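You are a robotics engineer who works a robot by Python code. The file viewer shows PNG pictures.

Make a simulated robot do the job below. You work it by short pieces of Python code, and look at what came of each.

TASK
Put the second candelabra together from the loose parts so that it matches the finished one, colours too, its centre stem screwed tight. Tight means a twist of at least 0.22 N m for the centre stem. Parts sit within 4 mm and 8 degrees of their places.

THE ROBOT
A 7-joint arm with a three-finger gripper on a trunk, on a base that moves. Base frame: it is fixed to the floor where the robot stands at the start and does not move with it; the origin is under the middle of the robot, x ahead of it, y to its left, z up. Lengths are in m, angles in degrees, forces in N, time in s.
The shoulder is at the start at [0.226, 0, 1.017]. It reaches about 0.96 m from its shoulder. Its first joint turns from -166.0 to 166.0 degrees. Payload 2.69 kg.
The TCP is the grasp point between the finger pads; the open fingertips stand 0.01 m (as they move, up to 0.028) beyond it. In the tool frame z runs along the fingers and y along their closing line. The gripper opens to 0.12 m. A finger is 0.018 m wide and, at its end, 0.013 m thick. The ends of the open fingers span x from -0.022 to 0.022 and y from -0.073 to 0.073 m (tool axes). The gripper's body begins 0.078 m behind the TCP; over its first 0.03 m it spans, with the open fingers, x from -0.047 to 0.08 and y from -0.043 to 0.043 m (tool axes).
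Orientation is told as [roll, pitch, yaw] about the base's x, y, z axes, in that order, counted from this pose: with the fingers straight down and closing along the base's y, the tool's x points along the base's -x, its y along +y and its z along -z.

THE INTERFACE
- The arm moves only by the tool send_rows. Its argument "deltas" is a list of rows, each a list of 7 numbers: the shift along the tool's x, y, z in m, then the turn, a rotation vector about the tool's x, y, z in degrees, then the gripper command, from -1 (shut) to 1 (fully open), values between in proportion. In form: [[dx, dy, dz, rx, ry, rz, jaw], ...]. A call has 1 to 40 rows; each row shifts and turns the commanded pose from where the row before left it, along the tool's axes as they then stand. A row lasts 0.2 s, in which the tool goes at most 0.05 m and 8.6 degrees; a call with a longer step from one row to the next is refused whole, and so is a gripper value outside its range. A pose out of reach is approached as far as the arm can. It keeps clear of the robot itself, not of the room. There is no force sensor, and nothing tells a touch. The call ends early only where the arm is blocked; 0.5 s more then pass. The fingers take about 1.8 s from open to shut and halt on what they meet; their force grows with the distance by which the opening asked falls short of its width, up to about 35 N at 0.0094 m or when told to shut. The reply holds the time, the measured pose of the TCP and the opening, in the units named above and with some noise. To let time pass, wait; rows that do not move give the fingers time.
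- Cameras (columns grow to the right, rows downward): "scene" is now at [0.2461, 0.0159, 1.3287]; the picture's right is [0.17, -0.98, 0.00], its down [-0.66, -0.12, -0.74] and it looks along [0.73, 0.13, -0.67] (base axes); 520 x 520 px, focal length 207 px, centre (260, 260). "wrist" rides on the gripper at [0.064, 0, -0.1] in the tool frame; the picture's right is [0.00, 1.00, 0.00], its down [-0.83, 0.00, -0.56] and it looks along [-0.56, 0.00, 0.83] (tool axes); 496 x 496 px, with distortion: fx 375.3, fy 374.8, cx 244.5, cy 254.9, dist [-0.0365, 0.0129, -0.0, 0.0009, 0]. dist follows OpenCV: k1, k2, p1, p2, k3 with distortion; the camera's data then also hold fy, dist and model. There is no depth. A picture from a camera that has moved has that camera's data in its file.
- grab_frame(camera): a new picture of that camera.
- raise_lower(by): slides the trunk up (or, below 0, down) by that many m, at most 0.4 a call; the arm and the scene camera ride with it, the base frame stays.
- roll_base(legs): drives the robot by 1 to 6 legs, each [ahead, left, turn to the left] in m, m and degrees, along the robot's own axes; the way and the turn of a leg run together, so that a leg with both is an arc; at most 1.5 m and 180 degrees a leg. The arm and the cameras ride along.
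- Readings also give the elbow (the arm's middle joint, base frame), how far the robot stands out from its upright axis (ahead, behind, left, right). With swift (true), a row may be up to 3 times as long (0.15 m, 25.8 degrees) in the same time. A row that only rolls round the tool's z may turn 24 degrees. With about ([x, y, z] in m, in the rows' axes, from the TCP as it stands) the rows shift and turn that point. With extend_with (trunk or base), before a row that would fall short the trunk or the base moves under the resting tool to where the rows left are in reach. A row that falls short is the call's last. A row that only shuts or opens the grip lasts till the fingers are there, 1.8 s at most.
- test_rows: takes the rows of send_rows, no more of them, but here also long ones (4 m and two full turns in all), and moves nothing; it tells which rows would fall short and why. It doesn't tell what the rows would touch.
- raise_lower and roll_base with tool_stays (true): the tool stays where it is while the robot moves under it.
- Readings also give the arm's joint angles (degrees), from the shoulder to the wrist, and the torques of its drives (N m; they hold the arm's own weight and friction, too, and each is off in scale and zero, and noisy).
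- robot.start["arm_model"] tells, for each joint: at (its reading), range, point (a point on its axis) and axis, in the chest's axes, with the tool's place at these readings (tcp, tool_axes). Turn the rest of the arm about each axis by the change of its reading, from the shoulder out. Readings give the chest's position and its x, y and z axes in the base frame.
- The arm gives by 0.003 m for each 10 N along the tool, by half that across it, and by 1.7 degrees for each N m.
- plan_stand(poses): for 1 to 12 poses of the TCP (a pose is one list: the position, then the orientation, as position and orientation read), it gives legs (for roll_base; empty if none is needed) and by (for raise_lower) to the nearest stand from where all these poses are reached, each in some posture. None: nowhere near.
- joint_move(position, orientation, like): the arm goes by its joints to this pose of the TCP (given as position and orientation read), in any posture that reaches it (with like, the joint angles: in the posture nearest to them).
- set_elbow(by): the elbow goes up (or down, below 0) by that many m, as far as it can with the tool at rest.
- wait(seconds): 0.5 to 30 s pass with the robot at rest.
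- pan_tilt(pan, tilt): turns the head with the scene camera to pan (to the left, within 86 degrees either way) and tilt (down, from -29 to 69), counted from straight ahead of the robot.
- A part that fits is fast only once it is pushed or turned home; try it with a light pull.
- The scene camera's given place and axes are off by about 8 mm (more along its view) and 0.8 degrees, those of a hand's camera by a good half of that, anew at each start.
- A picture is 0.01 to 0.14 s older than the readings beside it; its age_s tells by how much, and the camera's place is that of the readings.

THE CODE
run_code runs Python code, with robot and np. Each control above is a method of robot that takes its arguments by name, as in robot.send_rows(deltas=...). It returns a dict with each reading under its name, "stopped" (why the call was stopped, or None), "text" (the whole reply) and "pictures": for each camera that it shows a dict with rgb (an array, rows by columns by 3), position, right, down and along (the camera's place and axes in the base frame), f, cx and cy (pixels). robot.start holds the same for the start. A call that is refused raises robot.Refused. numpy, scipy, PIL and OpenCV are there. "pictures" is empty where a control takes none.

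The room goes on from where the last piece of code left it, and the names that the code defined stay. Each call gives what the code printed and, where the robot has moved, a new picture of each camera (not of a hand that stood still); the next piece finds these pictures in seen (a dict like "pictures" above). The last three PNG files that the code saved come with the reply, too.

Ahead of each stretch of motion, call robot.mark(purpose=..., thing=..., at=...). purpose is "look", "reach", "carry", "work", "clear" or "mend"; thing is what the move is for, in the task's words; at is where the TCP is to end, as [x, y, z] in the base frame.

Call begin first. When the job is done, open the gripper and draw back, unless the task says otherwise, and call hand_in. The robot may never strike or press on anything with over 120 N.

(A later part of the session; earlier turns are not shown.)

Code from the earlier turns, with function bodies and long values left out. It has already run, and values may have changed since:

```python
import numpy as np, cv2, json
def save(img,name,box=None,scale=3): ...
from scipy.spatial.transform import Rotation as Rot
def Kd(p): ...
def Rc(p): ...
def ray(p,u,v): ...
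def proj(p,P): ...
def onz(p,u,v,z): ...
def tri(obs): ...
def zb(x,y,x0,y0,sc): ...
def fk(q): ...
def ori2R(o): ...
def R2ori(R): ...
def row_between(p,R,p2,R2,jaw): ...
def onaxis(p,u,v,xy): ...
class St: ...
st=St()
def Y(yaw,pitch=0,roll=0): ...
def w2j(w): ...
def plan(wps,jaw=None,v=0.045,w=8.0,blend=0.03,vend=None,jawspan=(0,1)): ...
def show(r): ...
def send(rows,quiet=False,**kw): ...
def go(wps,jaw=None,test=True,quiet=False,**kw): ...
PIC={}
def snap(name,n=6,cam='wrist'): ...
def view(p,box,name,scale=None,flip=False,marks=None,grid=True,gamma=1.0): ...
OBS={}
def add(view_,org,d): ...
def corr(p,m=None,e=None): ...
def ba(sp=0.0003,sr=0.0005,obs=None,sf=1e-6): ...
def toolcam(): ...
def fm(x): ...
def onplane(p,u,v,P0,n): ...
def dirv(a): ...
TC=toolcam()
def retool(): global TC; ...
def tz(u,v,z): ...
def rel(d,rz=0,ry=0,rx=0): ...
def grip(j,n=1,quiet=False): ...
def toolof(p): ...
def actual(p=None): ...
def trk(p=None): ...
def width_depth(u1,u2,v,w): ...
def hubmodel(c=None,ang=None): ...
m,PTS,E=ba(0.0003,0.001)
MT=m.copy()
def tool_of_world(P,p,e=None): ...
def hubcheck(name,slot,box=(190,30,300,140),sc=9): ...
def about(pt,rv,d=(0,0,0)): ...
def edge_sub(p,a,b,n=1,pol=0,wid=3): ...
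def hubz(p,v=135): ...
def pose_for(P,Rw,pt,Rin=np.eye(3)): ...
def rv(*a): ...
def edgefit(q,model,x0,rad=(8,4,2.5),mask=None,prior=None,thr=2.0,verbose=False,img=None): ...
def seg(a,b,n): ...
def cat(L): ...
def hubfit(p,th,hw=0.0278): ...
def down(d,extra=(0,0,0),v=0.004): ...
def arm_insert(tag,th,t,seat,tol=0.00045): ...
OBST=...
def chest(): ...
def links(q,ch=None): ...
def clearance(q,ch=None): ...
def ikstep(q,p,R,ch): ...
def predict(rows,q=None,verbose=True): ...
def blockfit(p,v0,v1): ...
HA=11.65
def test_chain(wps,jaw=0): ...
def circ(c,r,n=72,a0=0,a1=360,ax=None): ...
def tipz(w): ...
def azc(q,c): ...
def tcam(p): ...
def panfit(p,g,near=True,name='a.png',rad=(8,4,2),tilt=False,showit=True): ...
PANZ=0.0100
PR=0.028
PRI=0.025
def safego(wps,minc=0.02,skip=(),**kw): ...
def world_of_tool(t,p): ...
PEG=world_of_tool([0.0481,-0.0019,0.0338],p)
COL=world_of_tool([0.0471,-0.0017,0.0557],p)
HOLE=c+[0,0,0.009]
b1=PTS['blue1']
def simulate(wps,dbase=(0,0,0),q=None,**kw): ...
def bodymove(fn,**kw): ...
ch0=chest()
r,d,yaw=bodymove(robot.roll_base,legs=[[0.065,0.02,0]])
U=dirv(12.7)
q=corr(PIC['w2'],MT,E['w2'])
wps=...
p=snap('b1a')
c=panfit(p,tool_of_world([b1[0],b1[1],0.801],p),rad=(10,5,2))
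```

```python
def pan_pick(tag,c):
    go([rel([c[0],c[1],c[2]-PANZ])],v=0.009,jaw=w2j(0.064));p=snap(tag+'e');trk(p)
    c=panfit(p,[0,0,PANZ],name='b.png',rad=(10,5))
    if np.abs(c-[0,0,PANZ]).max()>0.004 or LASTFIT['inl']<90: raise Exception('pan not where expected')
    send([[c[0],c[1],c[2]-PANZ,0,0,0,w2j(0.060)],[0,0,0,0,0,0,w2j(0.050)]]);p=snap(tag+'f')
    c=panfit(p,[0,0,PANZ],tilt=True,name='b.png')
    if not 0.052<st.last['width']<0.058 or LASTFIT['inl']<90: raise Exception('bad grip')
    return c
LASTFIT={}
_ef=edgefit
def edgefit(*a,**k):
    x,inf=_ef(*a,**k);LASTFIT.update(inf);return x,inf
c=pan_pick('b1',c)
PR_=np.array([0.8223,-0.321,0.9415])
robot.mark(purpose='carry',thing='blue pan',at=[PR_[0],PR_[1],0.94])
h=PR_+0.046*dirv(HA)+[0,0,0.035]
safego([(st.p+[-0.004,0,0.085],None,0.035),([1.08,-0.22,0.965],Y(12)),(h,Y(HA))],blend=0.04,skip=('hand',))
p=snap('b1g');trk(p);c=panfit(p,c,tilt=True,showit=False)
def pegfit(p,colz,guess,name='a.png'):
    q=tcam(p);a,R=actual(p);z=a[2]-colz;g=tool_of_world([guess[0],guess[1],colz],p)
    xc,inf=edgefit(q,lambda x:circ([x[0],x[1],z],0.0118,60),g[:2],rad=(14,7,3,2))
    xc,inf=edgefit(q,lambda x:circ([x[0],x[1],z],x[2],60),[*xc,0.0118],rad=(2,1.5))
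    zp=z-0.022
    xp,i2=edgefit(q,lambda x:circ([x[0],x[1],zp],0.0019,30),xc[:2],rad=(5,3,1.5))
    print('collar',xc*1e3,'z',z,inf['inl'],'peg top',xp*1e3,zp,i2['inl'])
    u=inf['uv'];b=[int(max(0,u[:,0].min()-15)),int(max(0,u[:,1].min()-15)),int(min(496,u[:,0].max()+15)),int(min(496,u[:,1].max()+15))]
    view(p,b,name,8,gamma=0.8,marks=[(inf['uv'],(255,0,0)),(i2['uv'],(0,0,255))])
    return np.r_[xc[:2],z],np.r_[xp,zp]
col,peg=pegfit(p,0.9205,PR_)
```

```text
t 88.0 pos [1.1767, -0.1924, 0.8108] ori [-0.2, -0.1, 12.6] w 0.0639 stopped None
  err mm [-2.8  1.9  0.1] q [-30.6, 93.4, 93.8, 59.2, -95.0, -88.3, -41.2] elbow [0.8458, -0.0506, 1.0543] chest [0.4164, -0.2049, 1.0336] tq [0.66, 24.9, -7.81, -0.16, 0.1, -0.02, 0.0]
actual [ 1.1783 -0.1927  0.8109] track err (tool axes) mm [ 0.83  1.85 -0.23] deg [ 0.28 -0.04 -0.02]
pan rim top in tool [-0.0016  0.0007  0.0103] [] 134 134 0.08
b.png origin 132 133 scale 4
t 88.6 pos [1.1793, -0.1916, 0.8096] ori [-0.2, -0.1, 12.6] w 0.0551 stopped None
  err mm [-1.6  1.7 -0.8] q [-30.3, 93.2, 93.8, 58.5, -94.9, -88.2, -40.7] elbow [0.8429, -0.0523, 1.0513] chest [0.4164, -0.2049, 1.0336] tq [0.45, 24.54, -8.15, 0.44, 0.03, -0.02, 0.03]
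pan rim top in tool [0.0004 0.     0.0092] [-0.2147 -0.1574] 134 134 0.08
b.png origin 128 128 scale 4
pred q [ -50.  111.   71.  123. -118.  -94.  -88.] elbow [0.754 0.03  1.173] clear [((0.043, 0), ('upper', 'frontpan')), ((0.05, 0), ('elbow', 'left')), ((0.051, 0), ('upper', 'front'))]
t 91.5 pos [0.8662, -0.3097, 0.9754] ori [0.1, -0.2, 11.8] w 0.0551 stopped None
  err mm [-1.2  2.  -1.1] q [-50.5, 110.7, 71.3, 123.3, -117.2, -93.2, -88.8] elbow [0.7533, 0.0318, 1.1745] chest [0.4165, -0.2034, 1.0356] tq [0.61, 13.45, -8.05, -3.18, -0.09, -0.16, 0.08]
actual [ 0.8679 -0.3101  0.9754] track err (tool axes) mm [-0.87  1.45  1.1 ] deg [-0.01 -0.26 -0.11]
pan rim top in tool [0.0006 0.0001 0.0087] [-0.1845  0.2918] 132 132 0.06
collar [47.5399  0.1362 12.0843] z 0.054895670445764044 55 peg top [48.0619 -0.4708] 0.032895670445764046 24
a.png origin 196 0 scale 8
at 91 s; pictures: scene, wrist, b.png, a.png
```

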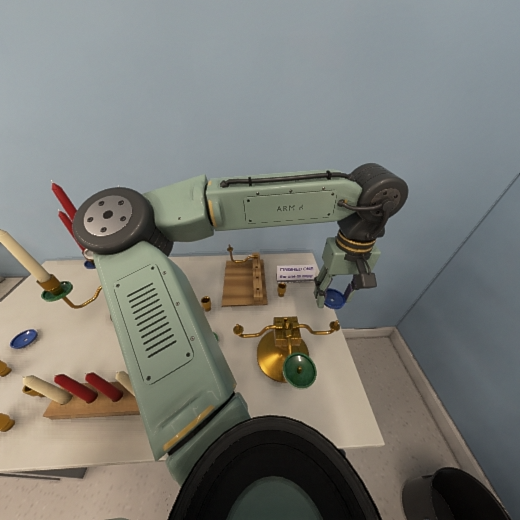

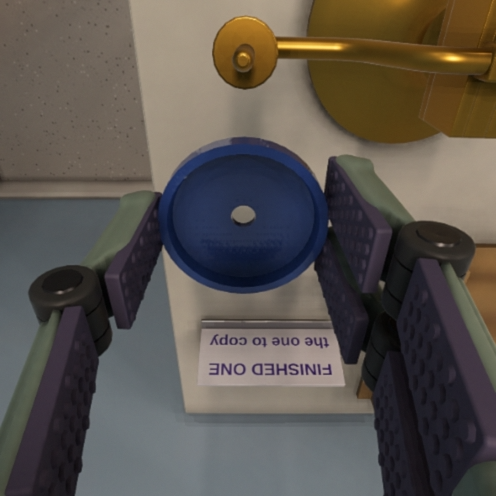

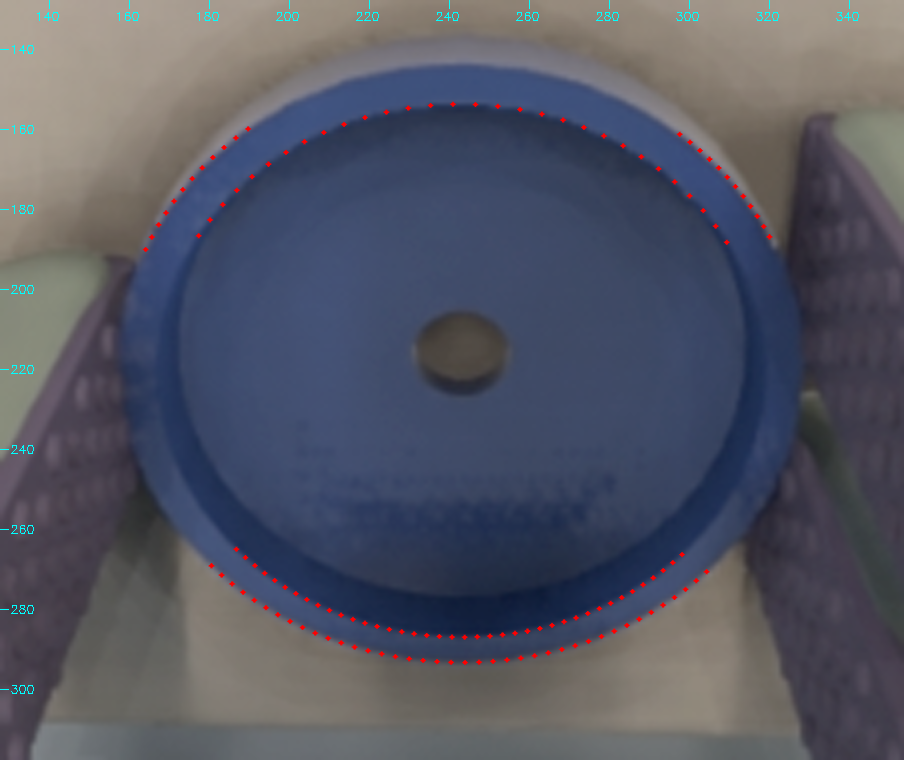

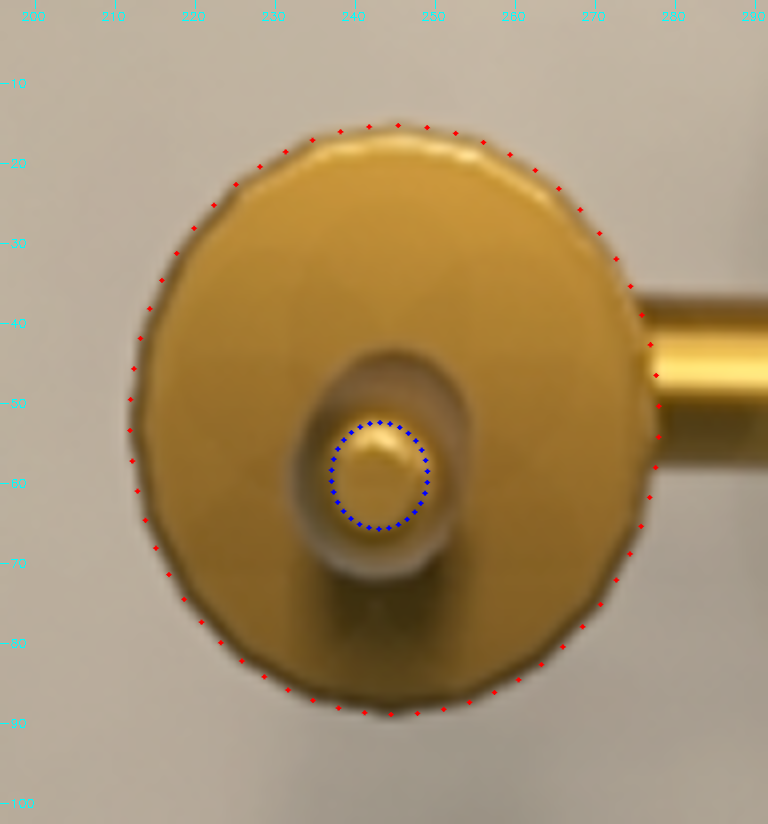

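```python
def pan_over(tag,p,c,col,peg,gap=0.003):
    global PEG,COL,HOLE
    PEG=world_of_tool(peg,p);COL=world_of_tool(col,p);HOLE=c+[0,0,0.009];d=peg-HOLE
    go([rel([d[0],d[1],d[2]-0.009]),(*rel([d[0],d[1],d[2]-gap]),0.005)],v=0.025,blend=0.004)
    p=snap(tag+'h');trk(p);t=tool_of_world(PEG,p);print('peg in tool',t,'hole',HOLE,'PEG',PEG,'COL',COL)
    u=proj(TC,HOLE)[0].astype(int)
    view(p,(u[0]-25,u[1]-25,u[0]+25,u[1]+25),'a.png',16,gamma=0.7,marks=[(proj(TC,circ(t,0.0018,20)[0]),(255,0,0)),(proj(TC,circ([HOLE[0],HOLE[1],t[2]],0.0018,20)[0]),(0,0,255))])
    return t
t=pan_over('b1',p,c,col-[0,0,0.001],peg-[0,0,0.001])
```

```text
t 92.7 pos [0.8221, -0.321, 0.9642] ori [-0.1, 0.0, 11.7] w 0.0551 stopped None
  err mm [ 1.1  0.8 -1.1] q [-49.9, 108.0, 68.1, 130.5, -117.8, -93.9, -96.8] elbow [0.7594, 0.0343, 1.1606] chest [0.4159, -0.2043, 1.0354] tq [0.0, 12.14, -7.71, -2.41, 0.03, 0.03, 0.01]
actual [ 0.8219 -0.3199  0.965 ] track err (tool axes) mm [-1.3   1.66  0.35] deg [ 0.16  0.   -0.17]
peg in tool [ 0.0009 -0.0002  0.0217] hole [0.0006 0.0001 0.0177] PEG [ 0.8211 -0.3203  0.9433] COL [ 0.8216 -0.3196  0.9213]
a.png origin 217 189 scale 16
at 93 s; pictures: scene, wrist, a.png
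```

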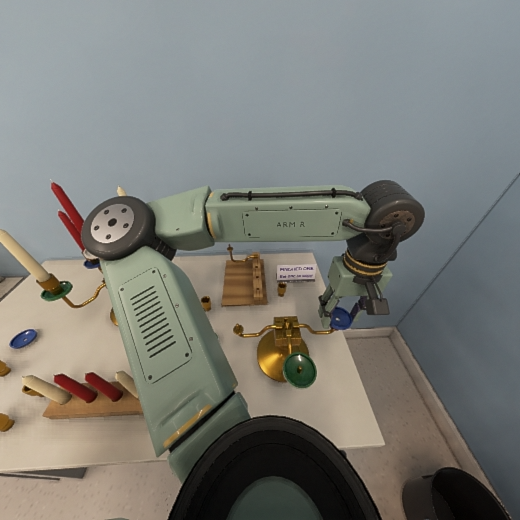

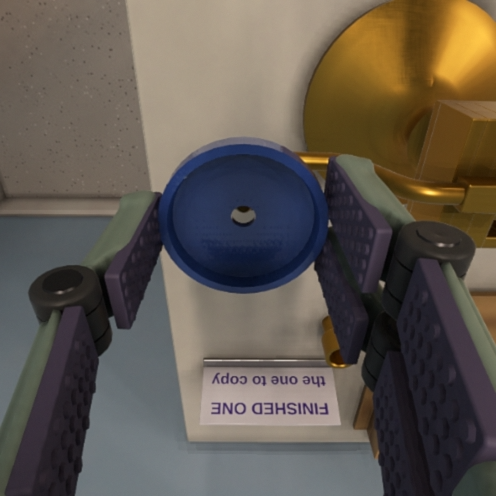

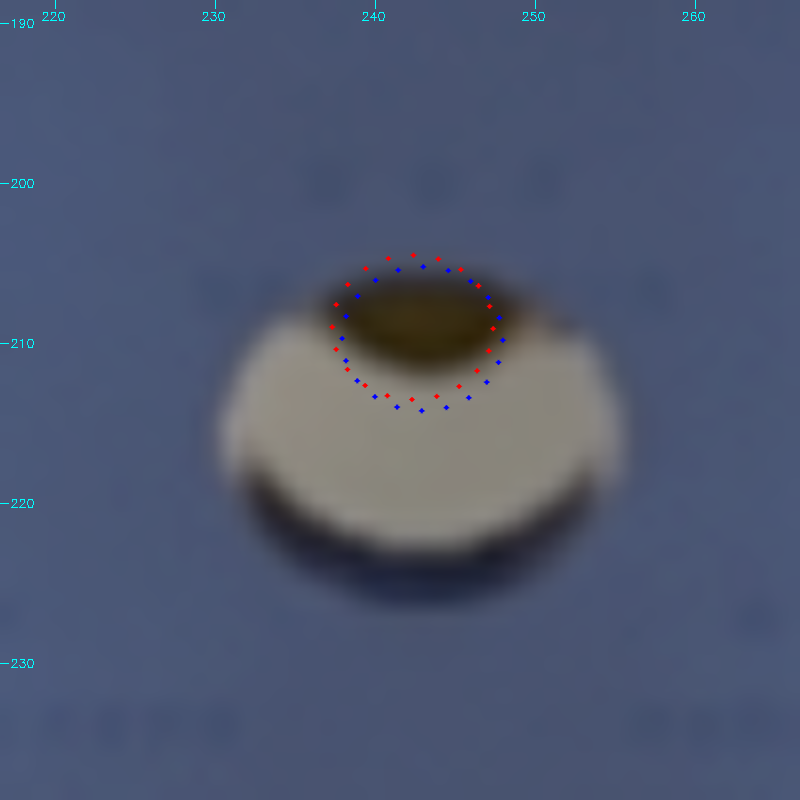

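```python
go([(*rel([0.0007,-0.0001,0.008]),0.003),(*rel([0.0003,0.0005,0.025]),0.006)],blend=0.001)
p=snap('b1i');trk(p);print('collar in tool',tool_of_world(COL,p));c2=panfit(p,c,tilt=True)
```

```text
t 94.5 pos [0.8204, -0.32, 0.9417] ori [-0.1, -0.1, 11.7] w 0.0542 stopped None
  err mm [-0.2  1.4  1.4] q [-49.8, 106.5, 71.0, 132.4, -114.8, -92.2, -97.8] elbow [0.7603, 0.0402, 1.1487] chest [0.4157, -0.2043, 1.0355] tq [0.48, 12.68, -6.49, -1.88, -0.14, -0.1, -0.02]
actual [ 0.8202 -0.3199  0.9417] track err (tool axes) mm [ 0.09  1.53 -1.33] deg [ 0.06  0.02 -0.05]
collar in tool [-0.0014  0.      0.0204]
pan rim top in tool [0.0011 0.0002 0.0082] [-1.1384  0.3546] 134 132 0.06
a.png origin 128 127 scale 4
at 95 s; pictures: scene, wrist, a.png
```

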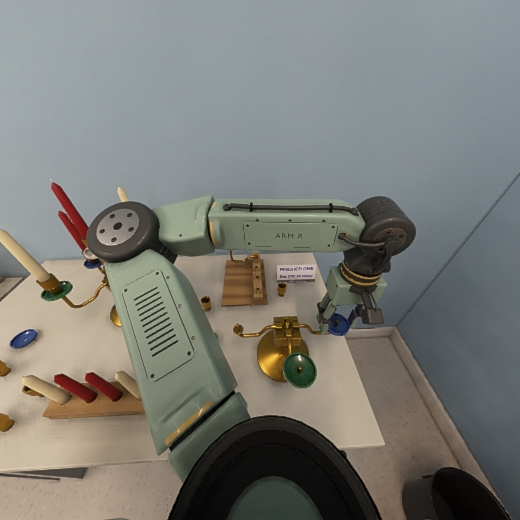

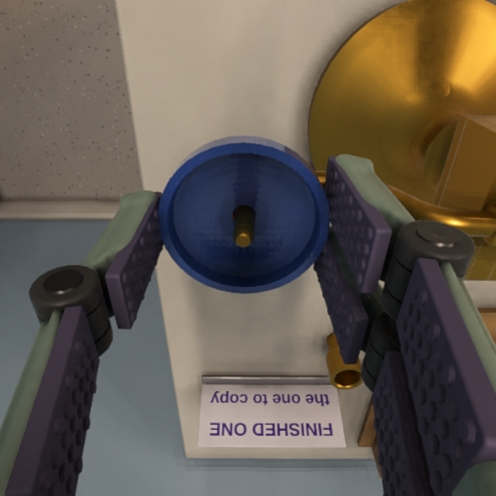

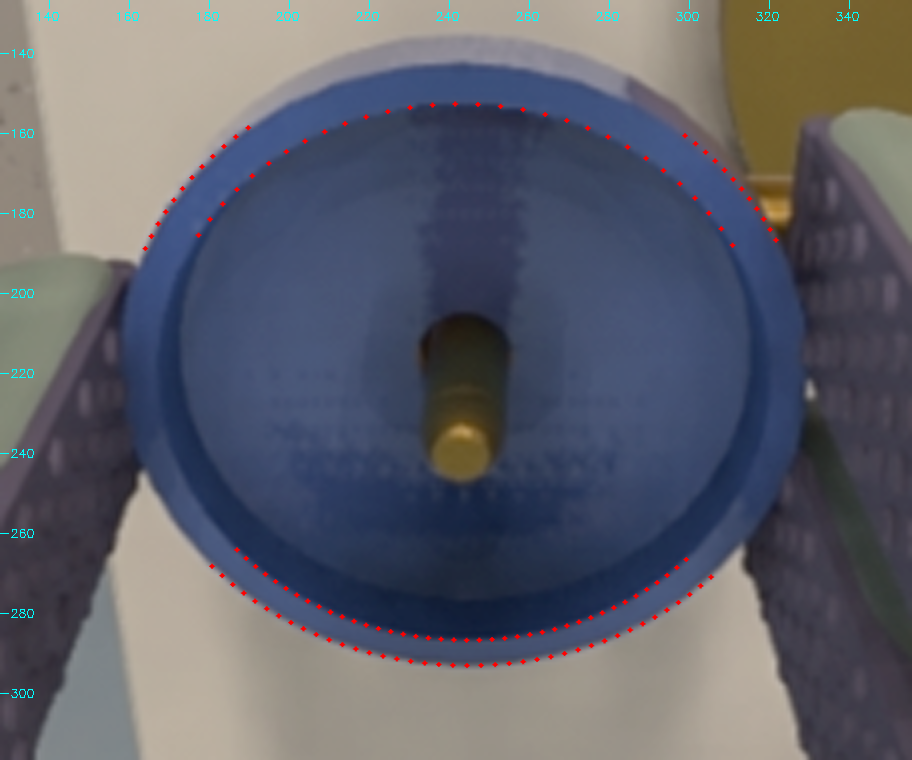

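```python
PEGS={'right':(PEG.copy(),COL.copy())}
robot.mark(purpose='clear',thing='blue pan',at=list(st.p+[0,0,0.04]))
send([[0,0,-0.002,0,0,0,w2j(0.068)]],quiet=True)
OBST['rightpan']=(PEG[:2],0.79,0.935,0.028)
cD=PTS['cupD'];robot.mark(purpose='reach',thing='cup',at=[cD[0],cD[1],0.83])
safego([(st.p+[0,0,0.05],None,0.025),([0.96,-0.22,0.96],Y(12)),([cD[0]-0.001,cD[1]-0.0015,0.905],Y(12)),([cD[0]-0.001,cD[1]-0.0015,0.865],Y(12),0.025)],blend=0.02,jaw=w2j(0.042),jawspan=(0.4,1),skip=('hand',))
p=snap('cDa');trk(p)
view(p,(195,120,295,240),'a.png',8,gamma=0.7,marks=[(proj(corr(p),cD),(255,0,0))])
view(PIC['b1i'],(315,325,375,400),'b.png',12,gamma=0.7)
view(PIC['w26'],(430,325,496,430),'c.png',9,gamma=0.7)
```

```text
pred q [-55.  95.  84. 106. -96. -94. -64.] elbow [0.751 0.069 1.069] clear [((0.018, 9), ('elbow', 'M_FR')), ((0.054, 9), ('upper', 'cand0')), ((0.067, 9), ('elbow', 'cand0'))]
Traceback (most recent call last):
  File "code70", line 7, in <module>
    safego([(st.p+[0,0,0.05],None,0.025),([0.96,-0.22,0.96],Y(12)),([cD[0]-0.001,cD[1]-0.0015,0.905],Y(12)),([cD[0]-0.001,cD[1]-0.0015,0.865],Y(12),0.025)],blend=0.02,jaw=w2j(0.042),jawspan=(0.4,1),skip=('hand',))
    ~~~~~~^^^^^^^^^^^^^^^^^^^^^^^^^^^^^^^^^^^^^^^^^^^^^^^^^^^^^^^^^^^^^^^^^^^^^^^^^^^^^^^^^^^^^^^^^^^^^^^^^^^^^^^^^^^^^^^^^^^^^^^^^^^^^^^^^^^^^^^^^^^^^^^^^^^^^^^^^^^^^^^^^^^^^^^^^^^^^^^^^^^^^^^^^^^^^^^^^^^^^^^^^^^
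  File "code59", line 12, in safego
    if w and w[0][0][0]<minc: raise Exception('too close')
                              ^^^^^^^^^^^^^^^^^^^^^^^^^^^^
Exception: too close
at 95 s; pictures: scene, wrist
```

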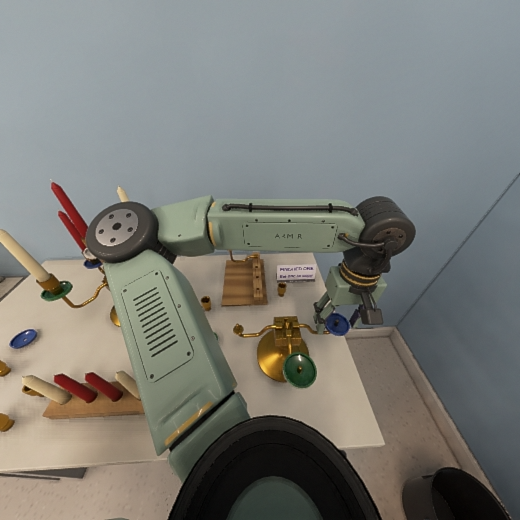

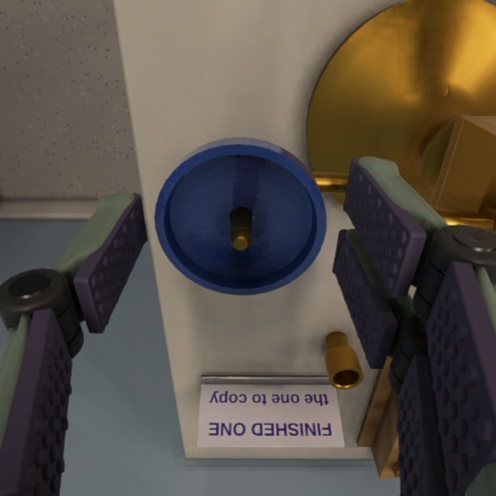

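```python
safego([(st.p+[0,0,0.05],None,0.025),([0.93,-0.25,0.985],Y(12))],blend=0.02,jaw=w2j(0.042),jawspan=(0.6,1),skip=('hand',),minc=0.04)
ch0=chest()
r,d,yaw=bodymove(robot.roll_base,legs=[[-0.06,-0.025,0]],tool_stays=True);show(r);trk()
```

```text
pred q [ -53.  105.   71.  113. -111. -101.  -76.] elbow [0.749 0.052 1.138] clear [((0.039, 5), ('elbow', 'M_FR')), ((0.084, 0), ('upper', 'frontpan')), ((0.086, 5), ('upper', 'M_FR'))]
Traceback (most recent call last):
  File "code71", line 2, in <module>
    safego([(st.p+[0,0,0.05],None,0.025),([0.93,-0.25,0.985],Y(12))],blend=0.02,jaw=w2j(0.042),jawspan=(0.6,1),skip=('hand',),minc=0.04)
    ~~~~~~^^^^^^^^^^^^^^^^^^^^^^^^^^^^^^^^^^^^^^^^^^^^^^^^^^^^^^^^^^^^^^^^^^^^^^^^^^^^^^^^^^^^^^^^^^^^^^^^^^^^^^^^^^^^^^^^^^^^^^^^^^^^^^
  File "code59", line 12, in safego
    if w and w[0][0][0]<minc: raise Exception('too close')
                              ^^^^^^^^^^^^^^^^^^^^^^^^^^^^
Exception: too close
at 95 s; pictures: none, as the robot has not moved
```

```python
safego([(st.p+[0,0,0.05],None,0.025),([0.93,-0.265,0.985],Y(12))],blend=0.02,jaw=w2j(0.042),jawspan=(0.6,1),skip=('hand',),minc=0.03)
ch0=chest()
r,d,yaw=bodymove(robot.roll_base,legs=[[-0.06,-0.025,0]],tool_stays=True);show(r);trk()
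```

```text
pred q [ -51.  105.   71.  113. -112. -101.  -78.] elbow [0.758 0.043 1.142] clear [((0.044, 5), ('elbow', 'M_FR')), ((0.084, 0), ('upper', 'frontpan')), ((0.086, 5), ('upper', 'M_FR'))]
t 96.9 pos [0.9281, -0.2644, 0.9839] ori [-0.2, 0.4, 12.3] w 0.0418 stopped None
  err mm [-1.9  0.6 -1.1] q [-51.6, 105.3, 71.4, 113.1, -112.1, -100.1, -78.3] elbow [0.7561, 0.0451, 1.1414] chest [0.4162, -0.2026, 1.0362] tq [-0.29, 15.81, -8.76, -2.18, 0.1, 0.01, -0.03]
moved [-0.0018 -0.0011  0.0004] -0.15314000019740345 None [0.2291, -0.2271, -0.1] [0.3547, -0.2279, 1.0374] [-0.614, -0.001]
t 99.1 pos [0.9263, -0.2647, 0.9846] ori [-0.1, 0.2, 12.1] w 0.0418 stopped None
  err mm [-3.7  0.3 -0.4] q [-49.2, 104.5, 74.5, 102.1, -108.1, -101.5, -69.0] elbow [0.7053, 0.0119, 1.1367] chest [0.3547, -0.2279, 1.0374] tq [0.06, 16.64, -9.18, -1.28, -0.04, -0.05, 0.03]
actual [ 0.9268 -0.2654  0.9845] track err (tool axes) mm [3.19 0.23 0.52] deg [ 0.16  0.19 -0.05]
at 99 s; pictures: scene, wrist
```

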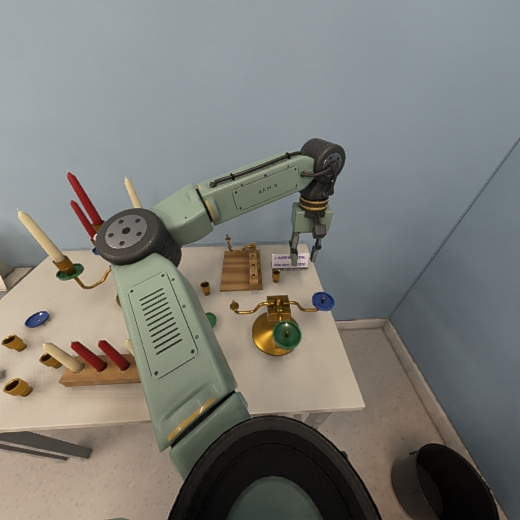

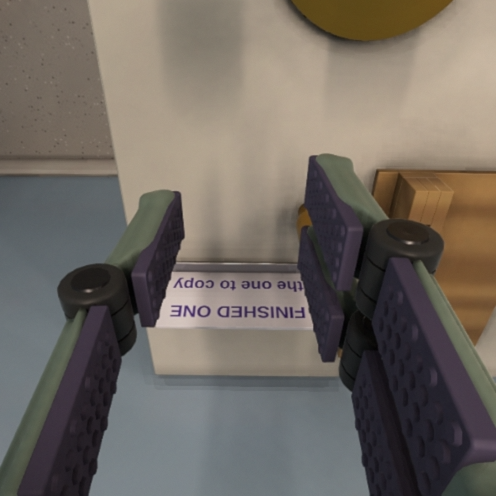

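```python
st.p=st.p+[-0.002,-0.0008,0]
safego([([cD[0]-0.004,cD[1]-0.004,0.915],Y(12)),([cD[0],cD[1]-0.001,0.865],Y(12),0.025)],blend=0.03,skip=('hand',),minc=0.03)
p=snap('cDa');trk(p)
view(p,(195,120,295,240),'a.png',8,gamma=0.7,marks=[(proj(corr(p),cD),(255,0,0))])
view(PIC['b1i'],(315,325,375,400),'b.png',12,gamma=0.7)
view(PIC['w26'],(430,325,496,430),'c.png',9,gamma=0.7)
```

```text
pred q [-50.  95.  86.  92. -95. -94. -54.] elbow [0.712 0.024 1.071] clear [((0.049, 5), ('elbow', 'cand0')), ((0.061, 5), ('upper', 'cand0')), ((0.066, 5), ('elbow', 'cand1'))]
t 100.7 pos [1.0003, -0.1877, 0.8635] ori [-0.2, 0.2, 12.1] w 0.0418 stopped None
  err mm [-1.9  1.8 -1.5] q [-50.4, 94.1, 85.2, 91.7, -94.6, -94.6, -53.9] elbow [0.7122, 0.024, 1.0689] chest [0.3546, -0.2283, 1.0385] tq [0.05, 19.99, -9.65, 0.03, 0.06, -0.02, 0.05]
actual [ 1.0003 -0.1883  0.8637] track err (tool axes) mm [1.64 1.61 1.3 ] deg [ 0.34  0.27 -0.03]
a.png origin 195 120 scale 8
b.png origin 315 325 scale 12
c.png origin 430 325 scale 9
at 101 s; pictures: scene, wrist, a.png, b.png, c.png
```

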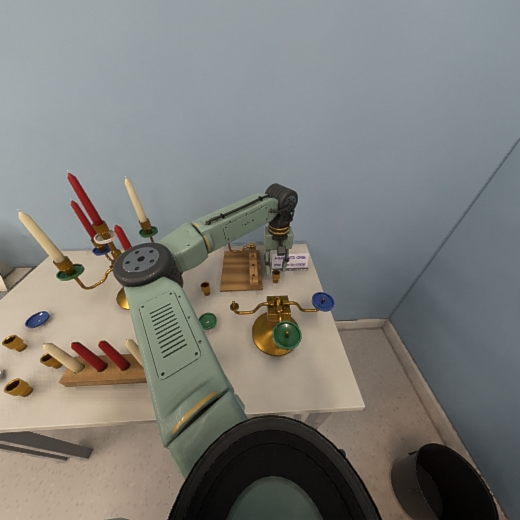

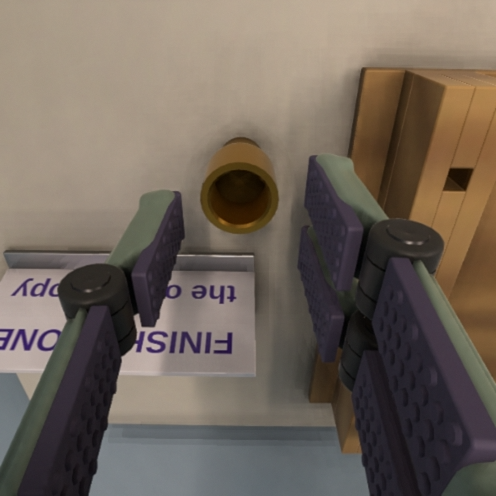

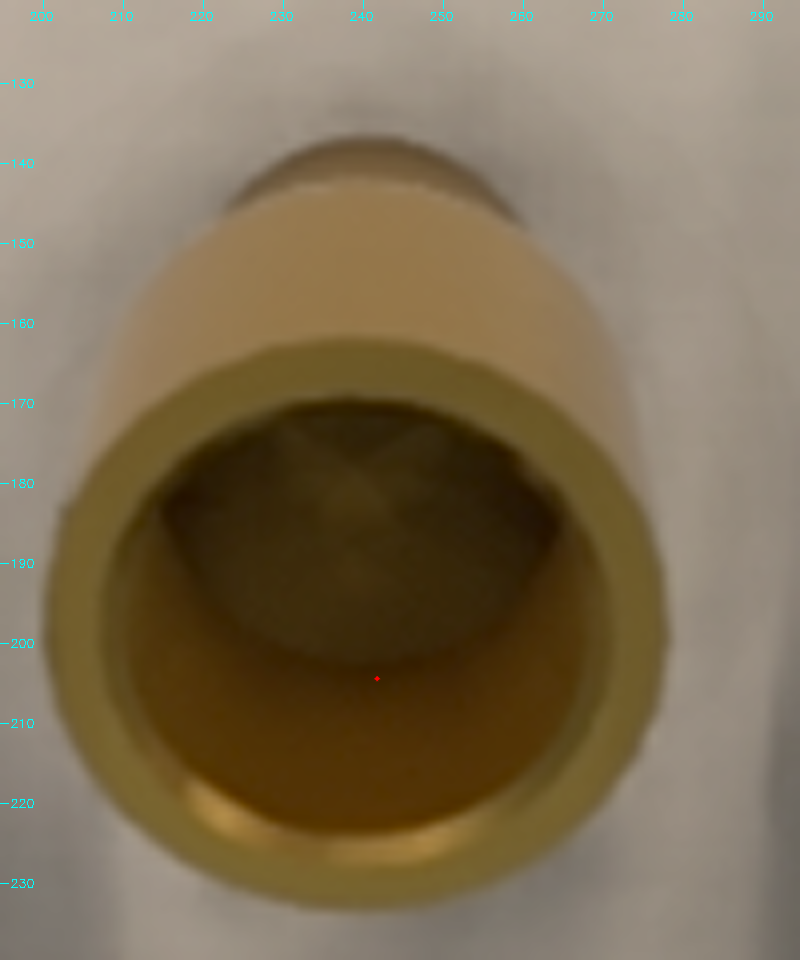

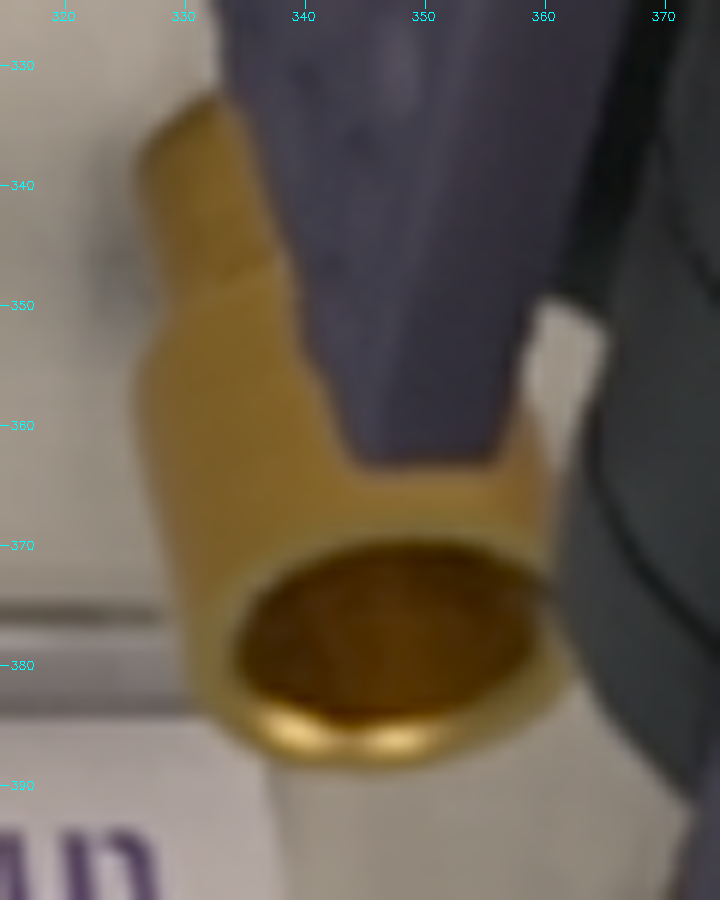

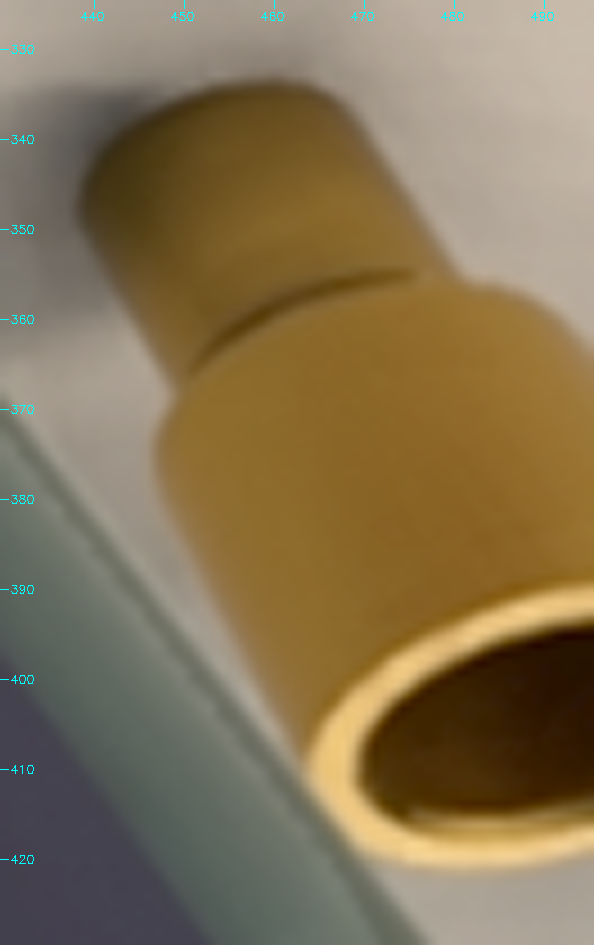

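```python
VV=['cDa','v1','g2g','g2j','g2h','w3','w2']
for z in(0.833,0.836,0.839):
    o=[]
    for k in VV:
        q=corr(PIC[k],MT,E.get(k));a=azc(q,cD)
        c0=onz(q,*proj(q,[1.0005,-0.1895,0.836])[0],z)
        x,inf=edgefit(q,lambda x:circ([x[0],x[1],z],x[2],50,a+70,a+290),[c0[0],c0[1],0.015],rad=(4,2,1.5));o.append(np.r_[x*1e3].round(1).tolist())
    print(z,*o)
q=tcam(p);a,R=actual(p)
for zt in(0.836,0.838):
    z=a[2]-zt;g=tz(239.3,197.5,z)
    x,inf=edgefit(q,lambda x:circ([x[0],x[1],z],x[2],70),[g[0],g[1],0.015],rad=(3,2,1.5));print('top',z,x*1e3,inf['med'])
    xi,inf=edgefit(q,lambda y:circ([x[0],x[1],z],y[0],70),[x[2]*0.82],rad=(2,1.5));print(' bore mouth',xi*1e3)
    xb,inf=edgefit(q,lambda y:circ([x[0],x[1],y[0]],x[2],30,-40,40),[z+0.024],rad=(4,2));print(' body end',(xb-z)*1e3)
    xs,inf=edgefit(q,lambda y:circ([x[0],x[1],y[0]],y[1],30,-50,50),[z+0.046,0.0105],rad=(4,2,1.5));print(' foot',(xs[0]-z)*1e3,xs[1]*1e3,a[2]-xs[0])
    xf,inf=edgefit(q,lambda y:circ([x[0],x[1],y[0]],y[1],30,110,250),[z+0.02,0.011],rad=(5,2,1.5),thr=0.5);print(' floor',(xf[0]-z)*1e3,xf[1]*1e3)
```

```text
0.833 [1000.2, -190.0, 14.9] [1003.8, -189.6, 14.8] [1004.1, -189.6, 14.7] [1000.8, -190.8, 14.7] [1006.8, -190.5, 14.4] [1003.3, -189.0, 14.7] [999.5, -187.9, 12.6]
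0.836 [998.8, -190.2, 14.5] [1001.5, -189.9, 14.7] [1000.6, -190.1, 14.6] [997.8, -191.3, 14.6] [1002.7, -191.1, 14.3] [1000.4, -190.1, 14.5] [996.3, -189.7, 12.5]
0.839 [997.4, -190.5, 14.2] [999.2, -190.2, 14.5] [997.2, -190.6, 14.4] [994.7, -191.8, 14.5] [998.6, -191.7, 14.1] [997.4, -191.3, 14.4] [993.1, -191.5, 12.4]
top 0.027695661267973626 [ 1.6907 -1.4244 14.5299] 0.0714857609774366
 bore mouth [11.852]
 body end [26.4651]
 foot 44.58345940846525 10.399731246824446 0.7914165405915348
 floor 14.907568895960697 9.858049558108391
top 0.025695661267973624 [ 2.6404 -1.4039 14.3006] 0.07148442271481392
 bore mouth [11.665]
 body end [26.6983]
 foot 43.89586914323935 10.231248011272768 0.7941041308567606
 floor 14.677323401598095 9.70449281538775
at 101 s; pictures: none, as the robot has not moved
```

```python
CR=0.0144;CRI=0.01175;CUPZ=-0.002
def cupfit(p,g,name='a.png',rad=(8,4),showit=True,zs=0.001):
    q=tcam(p)
    m1=lambda x:cat([circ(x,CR,40,115,245),circ(x,CR,30,-60,60)])
    m2=lambda x:cat([circ(x,CR,40,115,245),circ(x,CR,30,-60,60),circ(x,CRI,24,-70,70),circ(x,CR,8,62,85),circ(x,CR,8,-85,-62)])
    x,inf=edgefit(q,lambda x:cat([circ(x,CR,40,115,245),circ(x,CRI,30,-70,70)]),g,rad=rad,prior=lambda y:[(y[2]-g[2])/0.0002])
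    x,inf=edgefit(q,m2,x,rad=(2.5,1.5),prior=lambda y:[(y[2]-g[2])/zs*0.3])
    print('cup top in tool',x,inf['n'],inf['inl'],round(inf['med'],2))
    if showit:
        u=inf['uv'];b=[int(max(0,u[:,0].min()-30)),int(max(0,u[:,1].min()-60)),int(min(496,u[:,0].max()+30)),int(min(496,u[:,1].max()+20))]
        view(p,b,name,gamma=0.7,marks=[(u,(255,0,0))])
    return x
def cup_pick(tag,c):
    go([rel([c[0],c[1],c[2]-0.018]),(*rel([c[0],c[1],c[2]-CUPZ]),0.01)],v=0.012,jaw=w2j(0.040));p=snap(tag+'e');trk(p)
    c=cupfit(p,np.array([0,0,CUPZ]),name='b.png')
    if np.abs(c-[0,0,CUPZ]).max()>0.004 or LASTFIT['inl']<70: raise Exception('cup not where expected')
    send([[c[0],c[1]-0.0003,0,0,0,0,w2j(0.034)],[0,0,0,0,0,0,w2j(0.019)]]);p=snap(tag+'f')
    c=cupfit(p,np.array([0,0.0003,c[2]]))
    if not 0.025<st.last['width']<0.031 or LASTFIT['inl']<70: raise Exception('bad grip')
    return c
c=cupfit(p,np.array([0.002,-0.0014,0.0267]),showit=False)
c=cup_pick('cD',c)
```

```text
cup top in tool [ 0.0022 -0.0014  0.0266] 110 110 0.07
t 101.8 pos [0.9988, -0.1905, 0.8364] ori [-0.1, 0.2, 12.1] w 0.0399 stopped None
  err mm [-1.5  0.9 -0. ] q [-50.8, 92.4, 87.5, 93.1, -92.8, -92.3, -54.7] elbow [0.7099, 0.029, 1.0572] chest [0.3546, -0.2283, 1.0384] tq [-0.09, 19.39, -9.76, 0.4, 0.0, 0.04, -0.02]
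actual [ 0.9982 -0.1893  0.8363] track err (tool axes) mm [1.66 2.48 0.07] deg [ 0.2   0.14 -0.13]
cup top in tool [-0.0013 -0.0002 -0.0008] 109 107 0.09
b.png origin 165 146 scale 6
t 103.2 pos [1.0003, -0.1904, 0.8363] ori [-0.1, 0.2, 12.1] w 0.0279 stopped None
  err mm [-1.4  1.2 -0.1] q [-50.6, 92.4, 87.5, 92.9, -92.8, -92.3, -54.7] elbow [0.7088, 0.0275, 1.0522] chest [0.3544, -0.2283, 1.0385] tq [0.27, 18.61, -9.02, -0.02, 0.07, 0.04, 0.07]
cup top in tool [-0.0004  0.0003 -0.0008] 103 97 0.14
a.png origin 166 143 scale 6
at 103 s; pictures: scene, wrist, b.png, a.png
```

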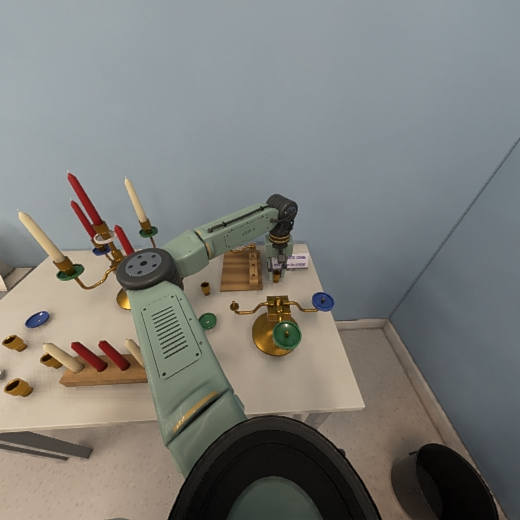

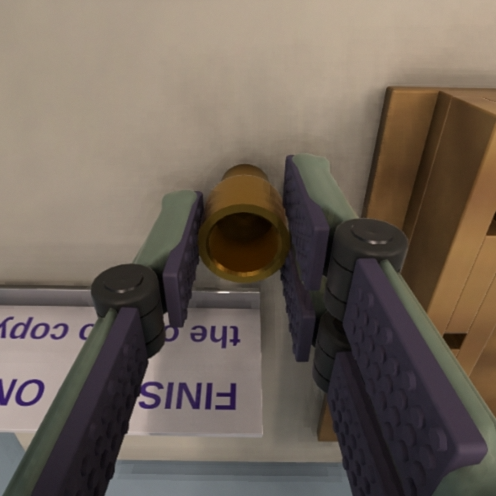

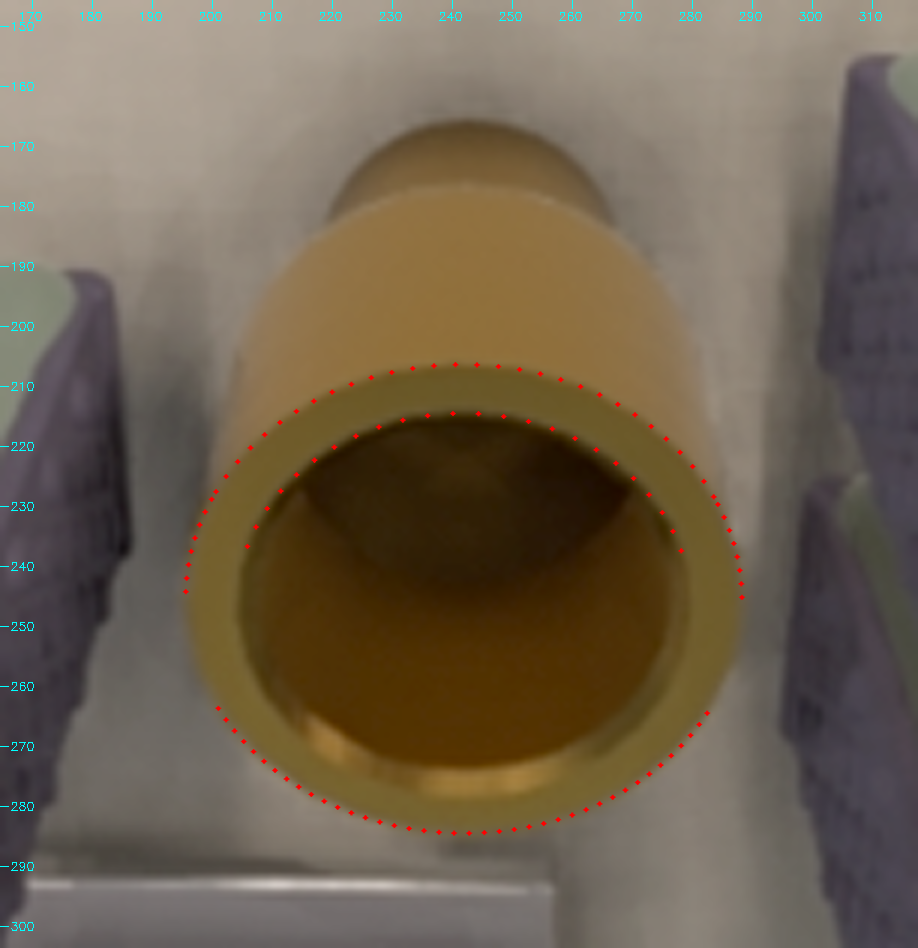

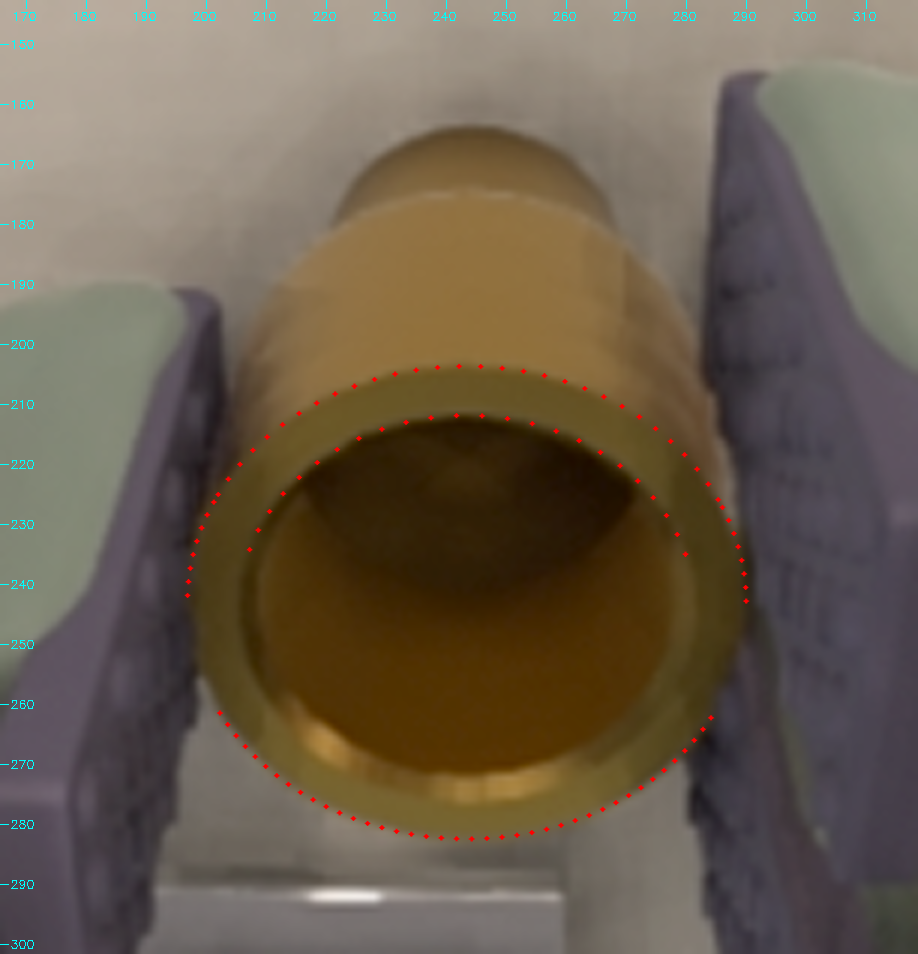

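```python
q=tcam(PIC['cDe']);c0=np.array([-0.0013,-0.0002,-0.0008])
xs,inf=edgefit(q,lambda y:circ([c0[0],y[2],c0[2]+y[0]],y[1],40,-62,62),[0.045,0.0104,c0[1]],rad=(3,2,1.5));print('foot',xs*1e3,inf['med'])
CH=0.045;FR=0.0104
xs,inf=edgefit(q,lambda y:circ([c0[0],y[1],c0[2]+CH],y[0],40,-62,62),[0.0104,c0[1]],rad=(3,2,1.5));print('foot R at 45',xs*1e3,inf['med']);FR=xs[0]
def footfit(p,c):
    xs,inf=edgefit(tcam(p),lambda y:circ([y[0],y[1],c[2]+CH],FR,40,-62,62),c[:2],rad=(4,2,1.5),thr=1.0)
    print('cup foot in tool',xs,inf['inl'],'tilt deg',np.degrees((xs-c[:2])/CH).round(1));return np.r_[xs,c[2]+CH]
foot=footfit(PIC['cDf'],c)
PEG,COL=PEGS['right']
robot.mark(purpose='carry',thing='cup',at=[PEG[0],PEG[1],0.97])
h=PEG+0.024*dirv(HA)+[0,0,0.044+0.014]
safego([(st.p+[-0.003,-0.002,0.075],None,0.035),([0.93,-0.25,0.995],Y(12)),(h,Y(HA))],blend=0.04,skip=('hand',))
p=snap('cDg');trk(p);c=cupfit(p,c,showit=False);foot=footfit(p,c)
view(p,(150,30,340,220),'a.png',5,gamma=0.7,marks=[(proj(corr(p),PEG),(255,0,0))])
```

```text
foot [44.5431 10.2646 -0.0233] 0.021632148994963213
foot R at 45 [10.1332 -0.0245] 0.06694333801819419
cup foot in tool [-0.0005  0.0006] 40 tilt deg [-0.1  0.4]
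pred q [ -49.  107.   69.  115. -115. -101.  -83.] elbow [0.703 0.007 1.156] clear [((0.043, 0), ('elbow', 'cand0')), ((0.055, 0), ('upper', 'cand0')), ((0.06, 0), ('elbow', 'cand1'))]
t 105.7 pos [0.8443, -0.3154, 1.0012] ori [-0.3, 0.2, 11.6] w 0.0279 stopped None
  err mm [-0.3  0.1 -0.1] q [-49.3, 107.6, 69.3, 114.8, -115.2, -100.2, -82.9] elbow [0.6994, 0.0068, 1.1587] chest [0.3539, -0.2287, 1.0358] tq [0.51, 14.65, -8.66, -3.4, 0.07, -0.16, -0.01]
actual [ 0.8446 -0.3166  1.0002] track err (tool axes) mm [ 0.23 -1.08  1.03] deg [ 0.08  0.14 -0.03]
cup top in tool [-0.0004  0.0003 -0.0008] 99 91 0.14
cup foot in tool [-0.0006  0.0006] 40 tilt deg [-0.2  0.4]
a.png origin 150 30 scale 5
at 106 s; pictures: scene, wrist, a.png
```

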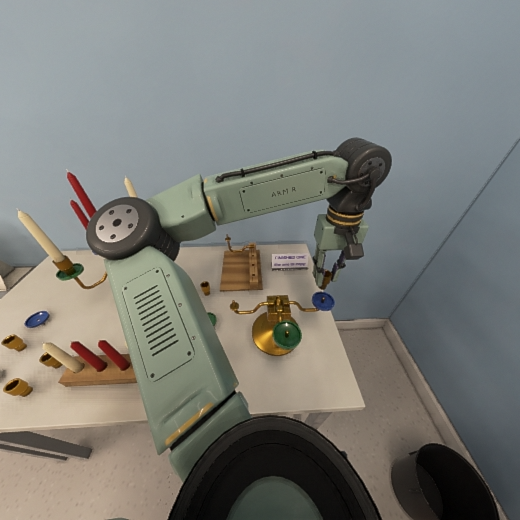

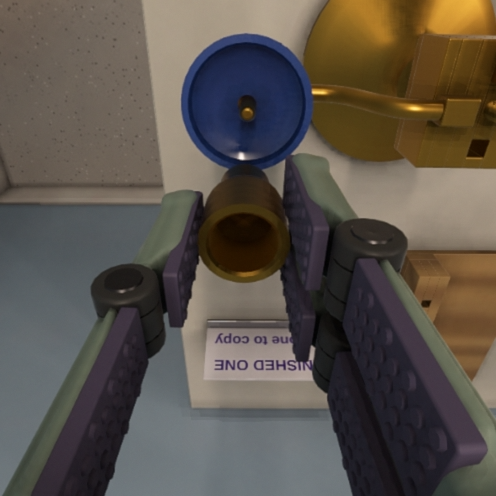

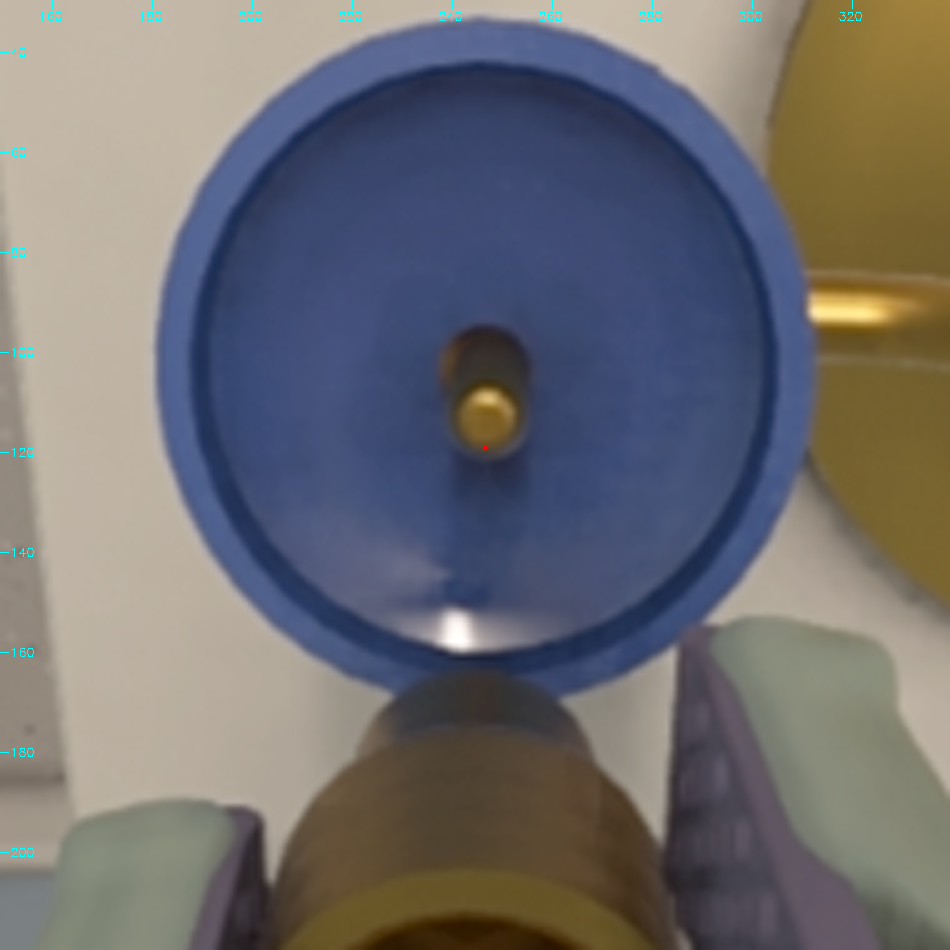

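```python
CH=0.0445;FR=0.01026;PEGUP=0.0115
def panpeg(p,g,name='b.png'):
    q=tcam(p)
    m=lambda x:cat([circ(x,PR,70,-150,150),circ(x,PRI,70,-150,150)])
    x,inf=edgefit(q,lambda x:circ(x,PR,70,-140,140),g,rad=(12,6,3),prior=lambda y:[(y[2]-g[2])/0.0005])
    x,inf=edgefit(q,m,x,rad=(2.5,1.5));n=inf['inl']
    zp=x[2]-PEGUP
    xp,i2=edgefit(q,lambda y:circ([y[0],y[1],zp],0.0021,30),x[:2],rad=(4,2.5,1.5))
    print('pan',x,n,'peg top',xp,zp,i2['inl'],'offset mm',(xp-x[:2])*1e3)
    u=inf['uv'];b=[int(max(0,u[:,0].min()-10)),int(max(0,u[:,1].min()-10)),int(min(496,u[:,0].max()+10)),int(min(496,u[:,1].max()+10))]
    view(p,b,name,5,gamma=0.8,marks=[(inf['uv'],(255,0,0)),(i2['uv'][::2],(0,0,255))])
    return x,np.r_[xp,zp]
def panarc(p,g,name='a.png'):
    q=tcam(p)
    m=lambda x:cat([circ(x,PR,60,-85,85),circ(x,PRI,60,-85,85)])
    x,inf=edgefit(q,lambda x:circ(x,PR,60,-80,80),g,rad=(6,3),prior=lambda y:[(y[2]-g[2])/0.0003])
    x,inf=edgefit(q,m,x,rad=(2.5,1.5),prior=lambda y:[(y[2]-g[2])/0.002])
    print('pan by its near arc',x,inf['inl'],'guess',g)
    view(p,(150,80,340,230),name,5,gamma=0.8,marks=[(inf['uv'],(255,0,0))]);return x
def cup_over(tag,p,c,gw,gap=0.002):
    global PANW,OFF,FOOT
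    FOOT=footfit(p,c)
    pn,pg=panpeg(p,tool_of_world(gw,p));PANW=world_of_tool(pn,p);OFF=pg-pn;print('pan world',PANW)
    d=pg-FOOT
    go([rel([d[0],d[1],d[2]-0.008]),(*rel([d[0],d[1],d[2]-gap]),0.005)],v=0.02,blend=0.004)
    p=snap(tag+'h');trk(p);pn=panarc(p,tool_of_world(PANW,p));e=pn+OFF-FOOT;print('peg - foot mm',e*1e3);return e
e=cup_over('cD',p,c,PEG+[-0.002,0,-0.0115])
```

```text
cup foot in tool [-0.0006  0.0006] 40 tilt deg [-0.2  0.4]
pan [0.0255 0.0011 0.0677] 139 peg top [0.0261 0.0013] 0.05620448943398533 30 offset mm [0.5611 0.1573]
b.png origin 170 23 scale 5
pan world [ 0.8193 -0.3208  0.9326]
t 106.7 pos [0.8173, -0.32, 0.9903] ori [-0.2, 0.2, 11.7] w 0.0279 stopped None
  err mm [-1.1  0.2 -0.5] q [-50.6, 106.8, 68.4, 120.4, -115.9, -99.0, -86.9] elbow [0.6965, 0.0145, 1.1569] chest [0.354, -0.2288, 1.0358] tq [0.91, 14.07, -8.6, -2.46, 0.06, 0.06, 0.05]
actual [ 0.8169 -0.3201  0.9892] track err (tool axes) mm [1.48 0.38 1.57] deg [0.18 0.18 0.02]
pan by its near arc [-0.0023 -0.0012  0.0571] 99 guess [-0.0024 -0.001   0.0566]
a.png origin 150 80 scale 5
peg - foot mm [-1.1722 -1.6184  1.9469]
at 107 s; pictures: scene, wrist, b.png, a.png
```

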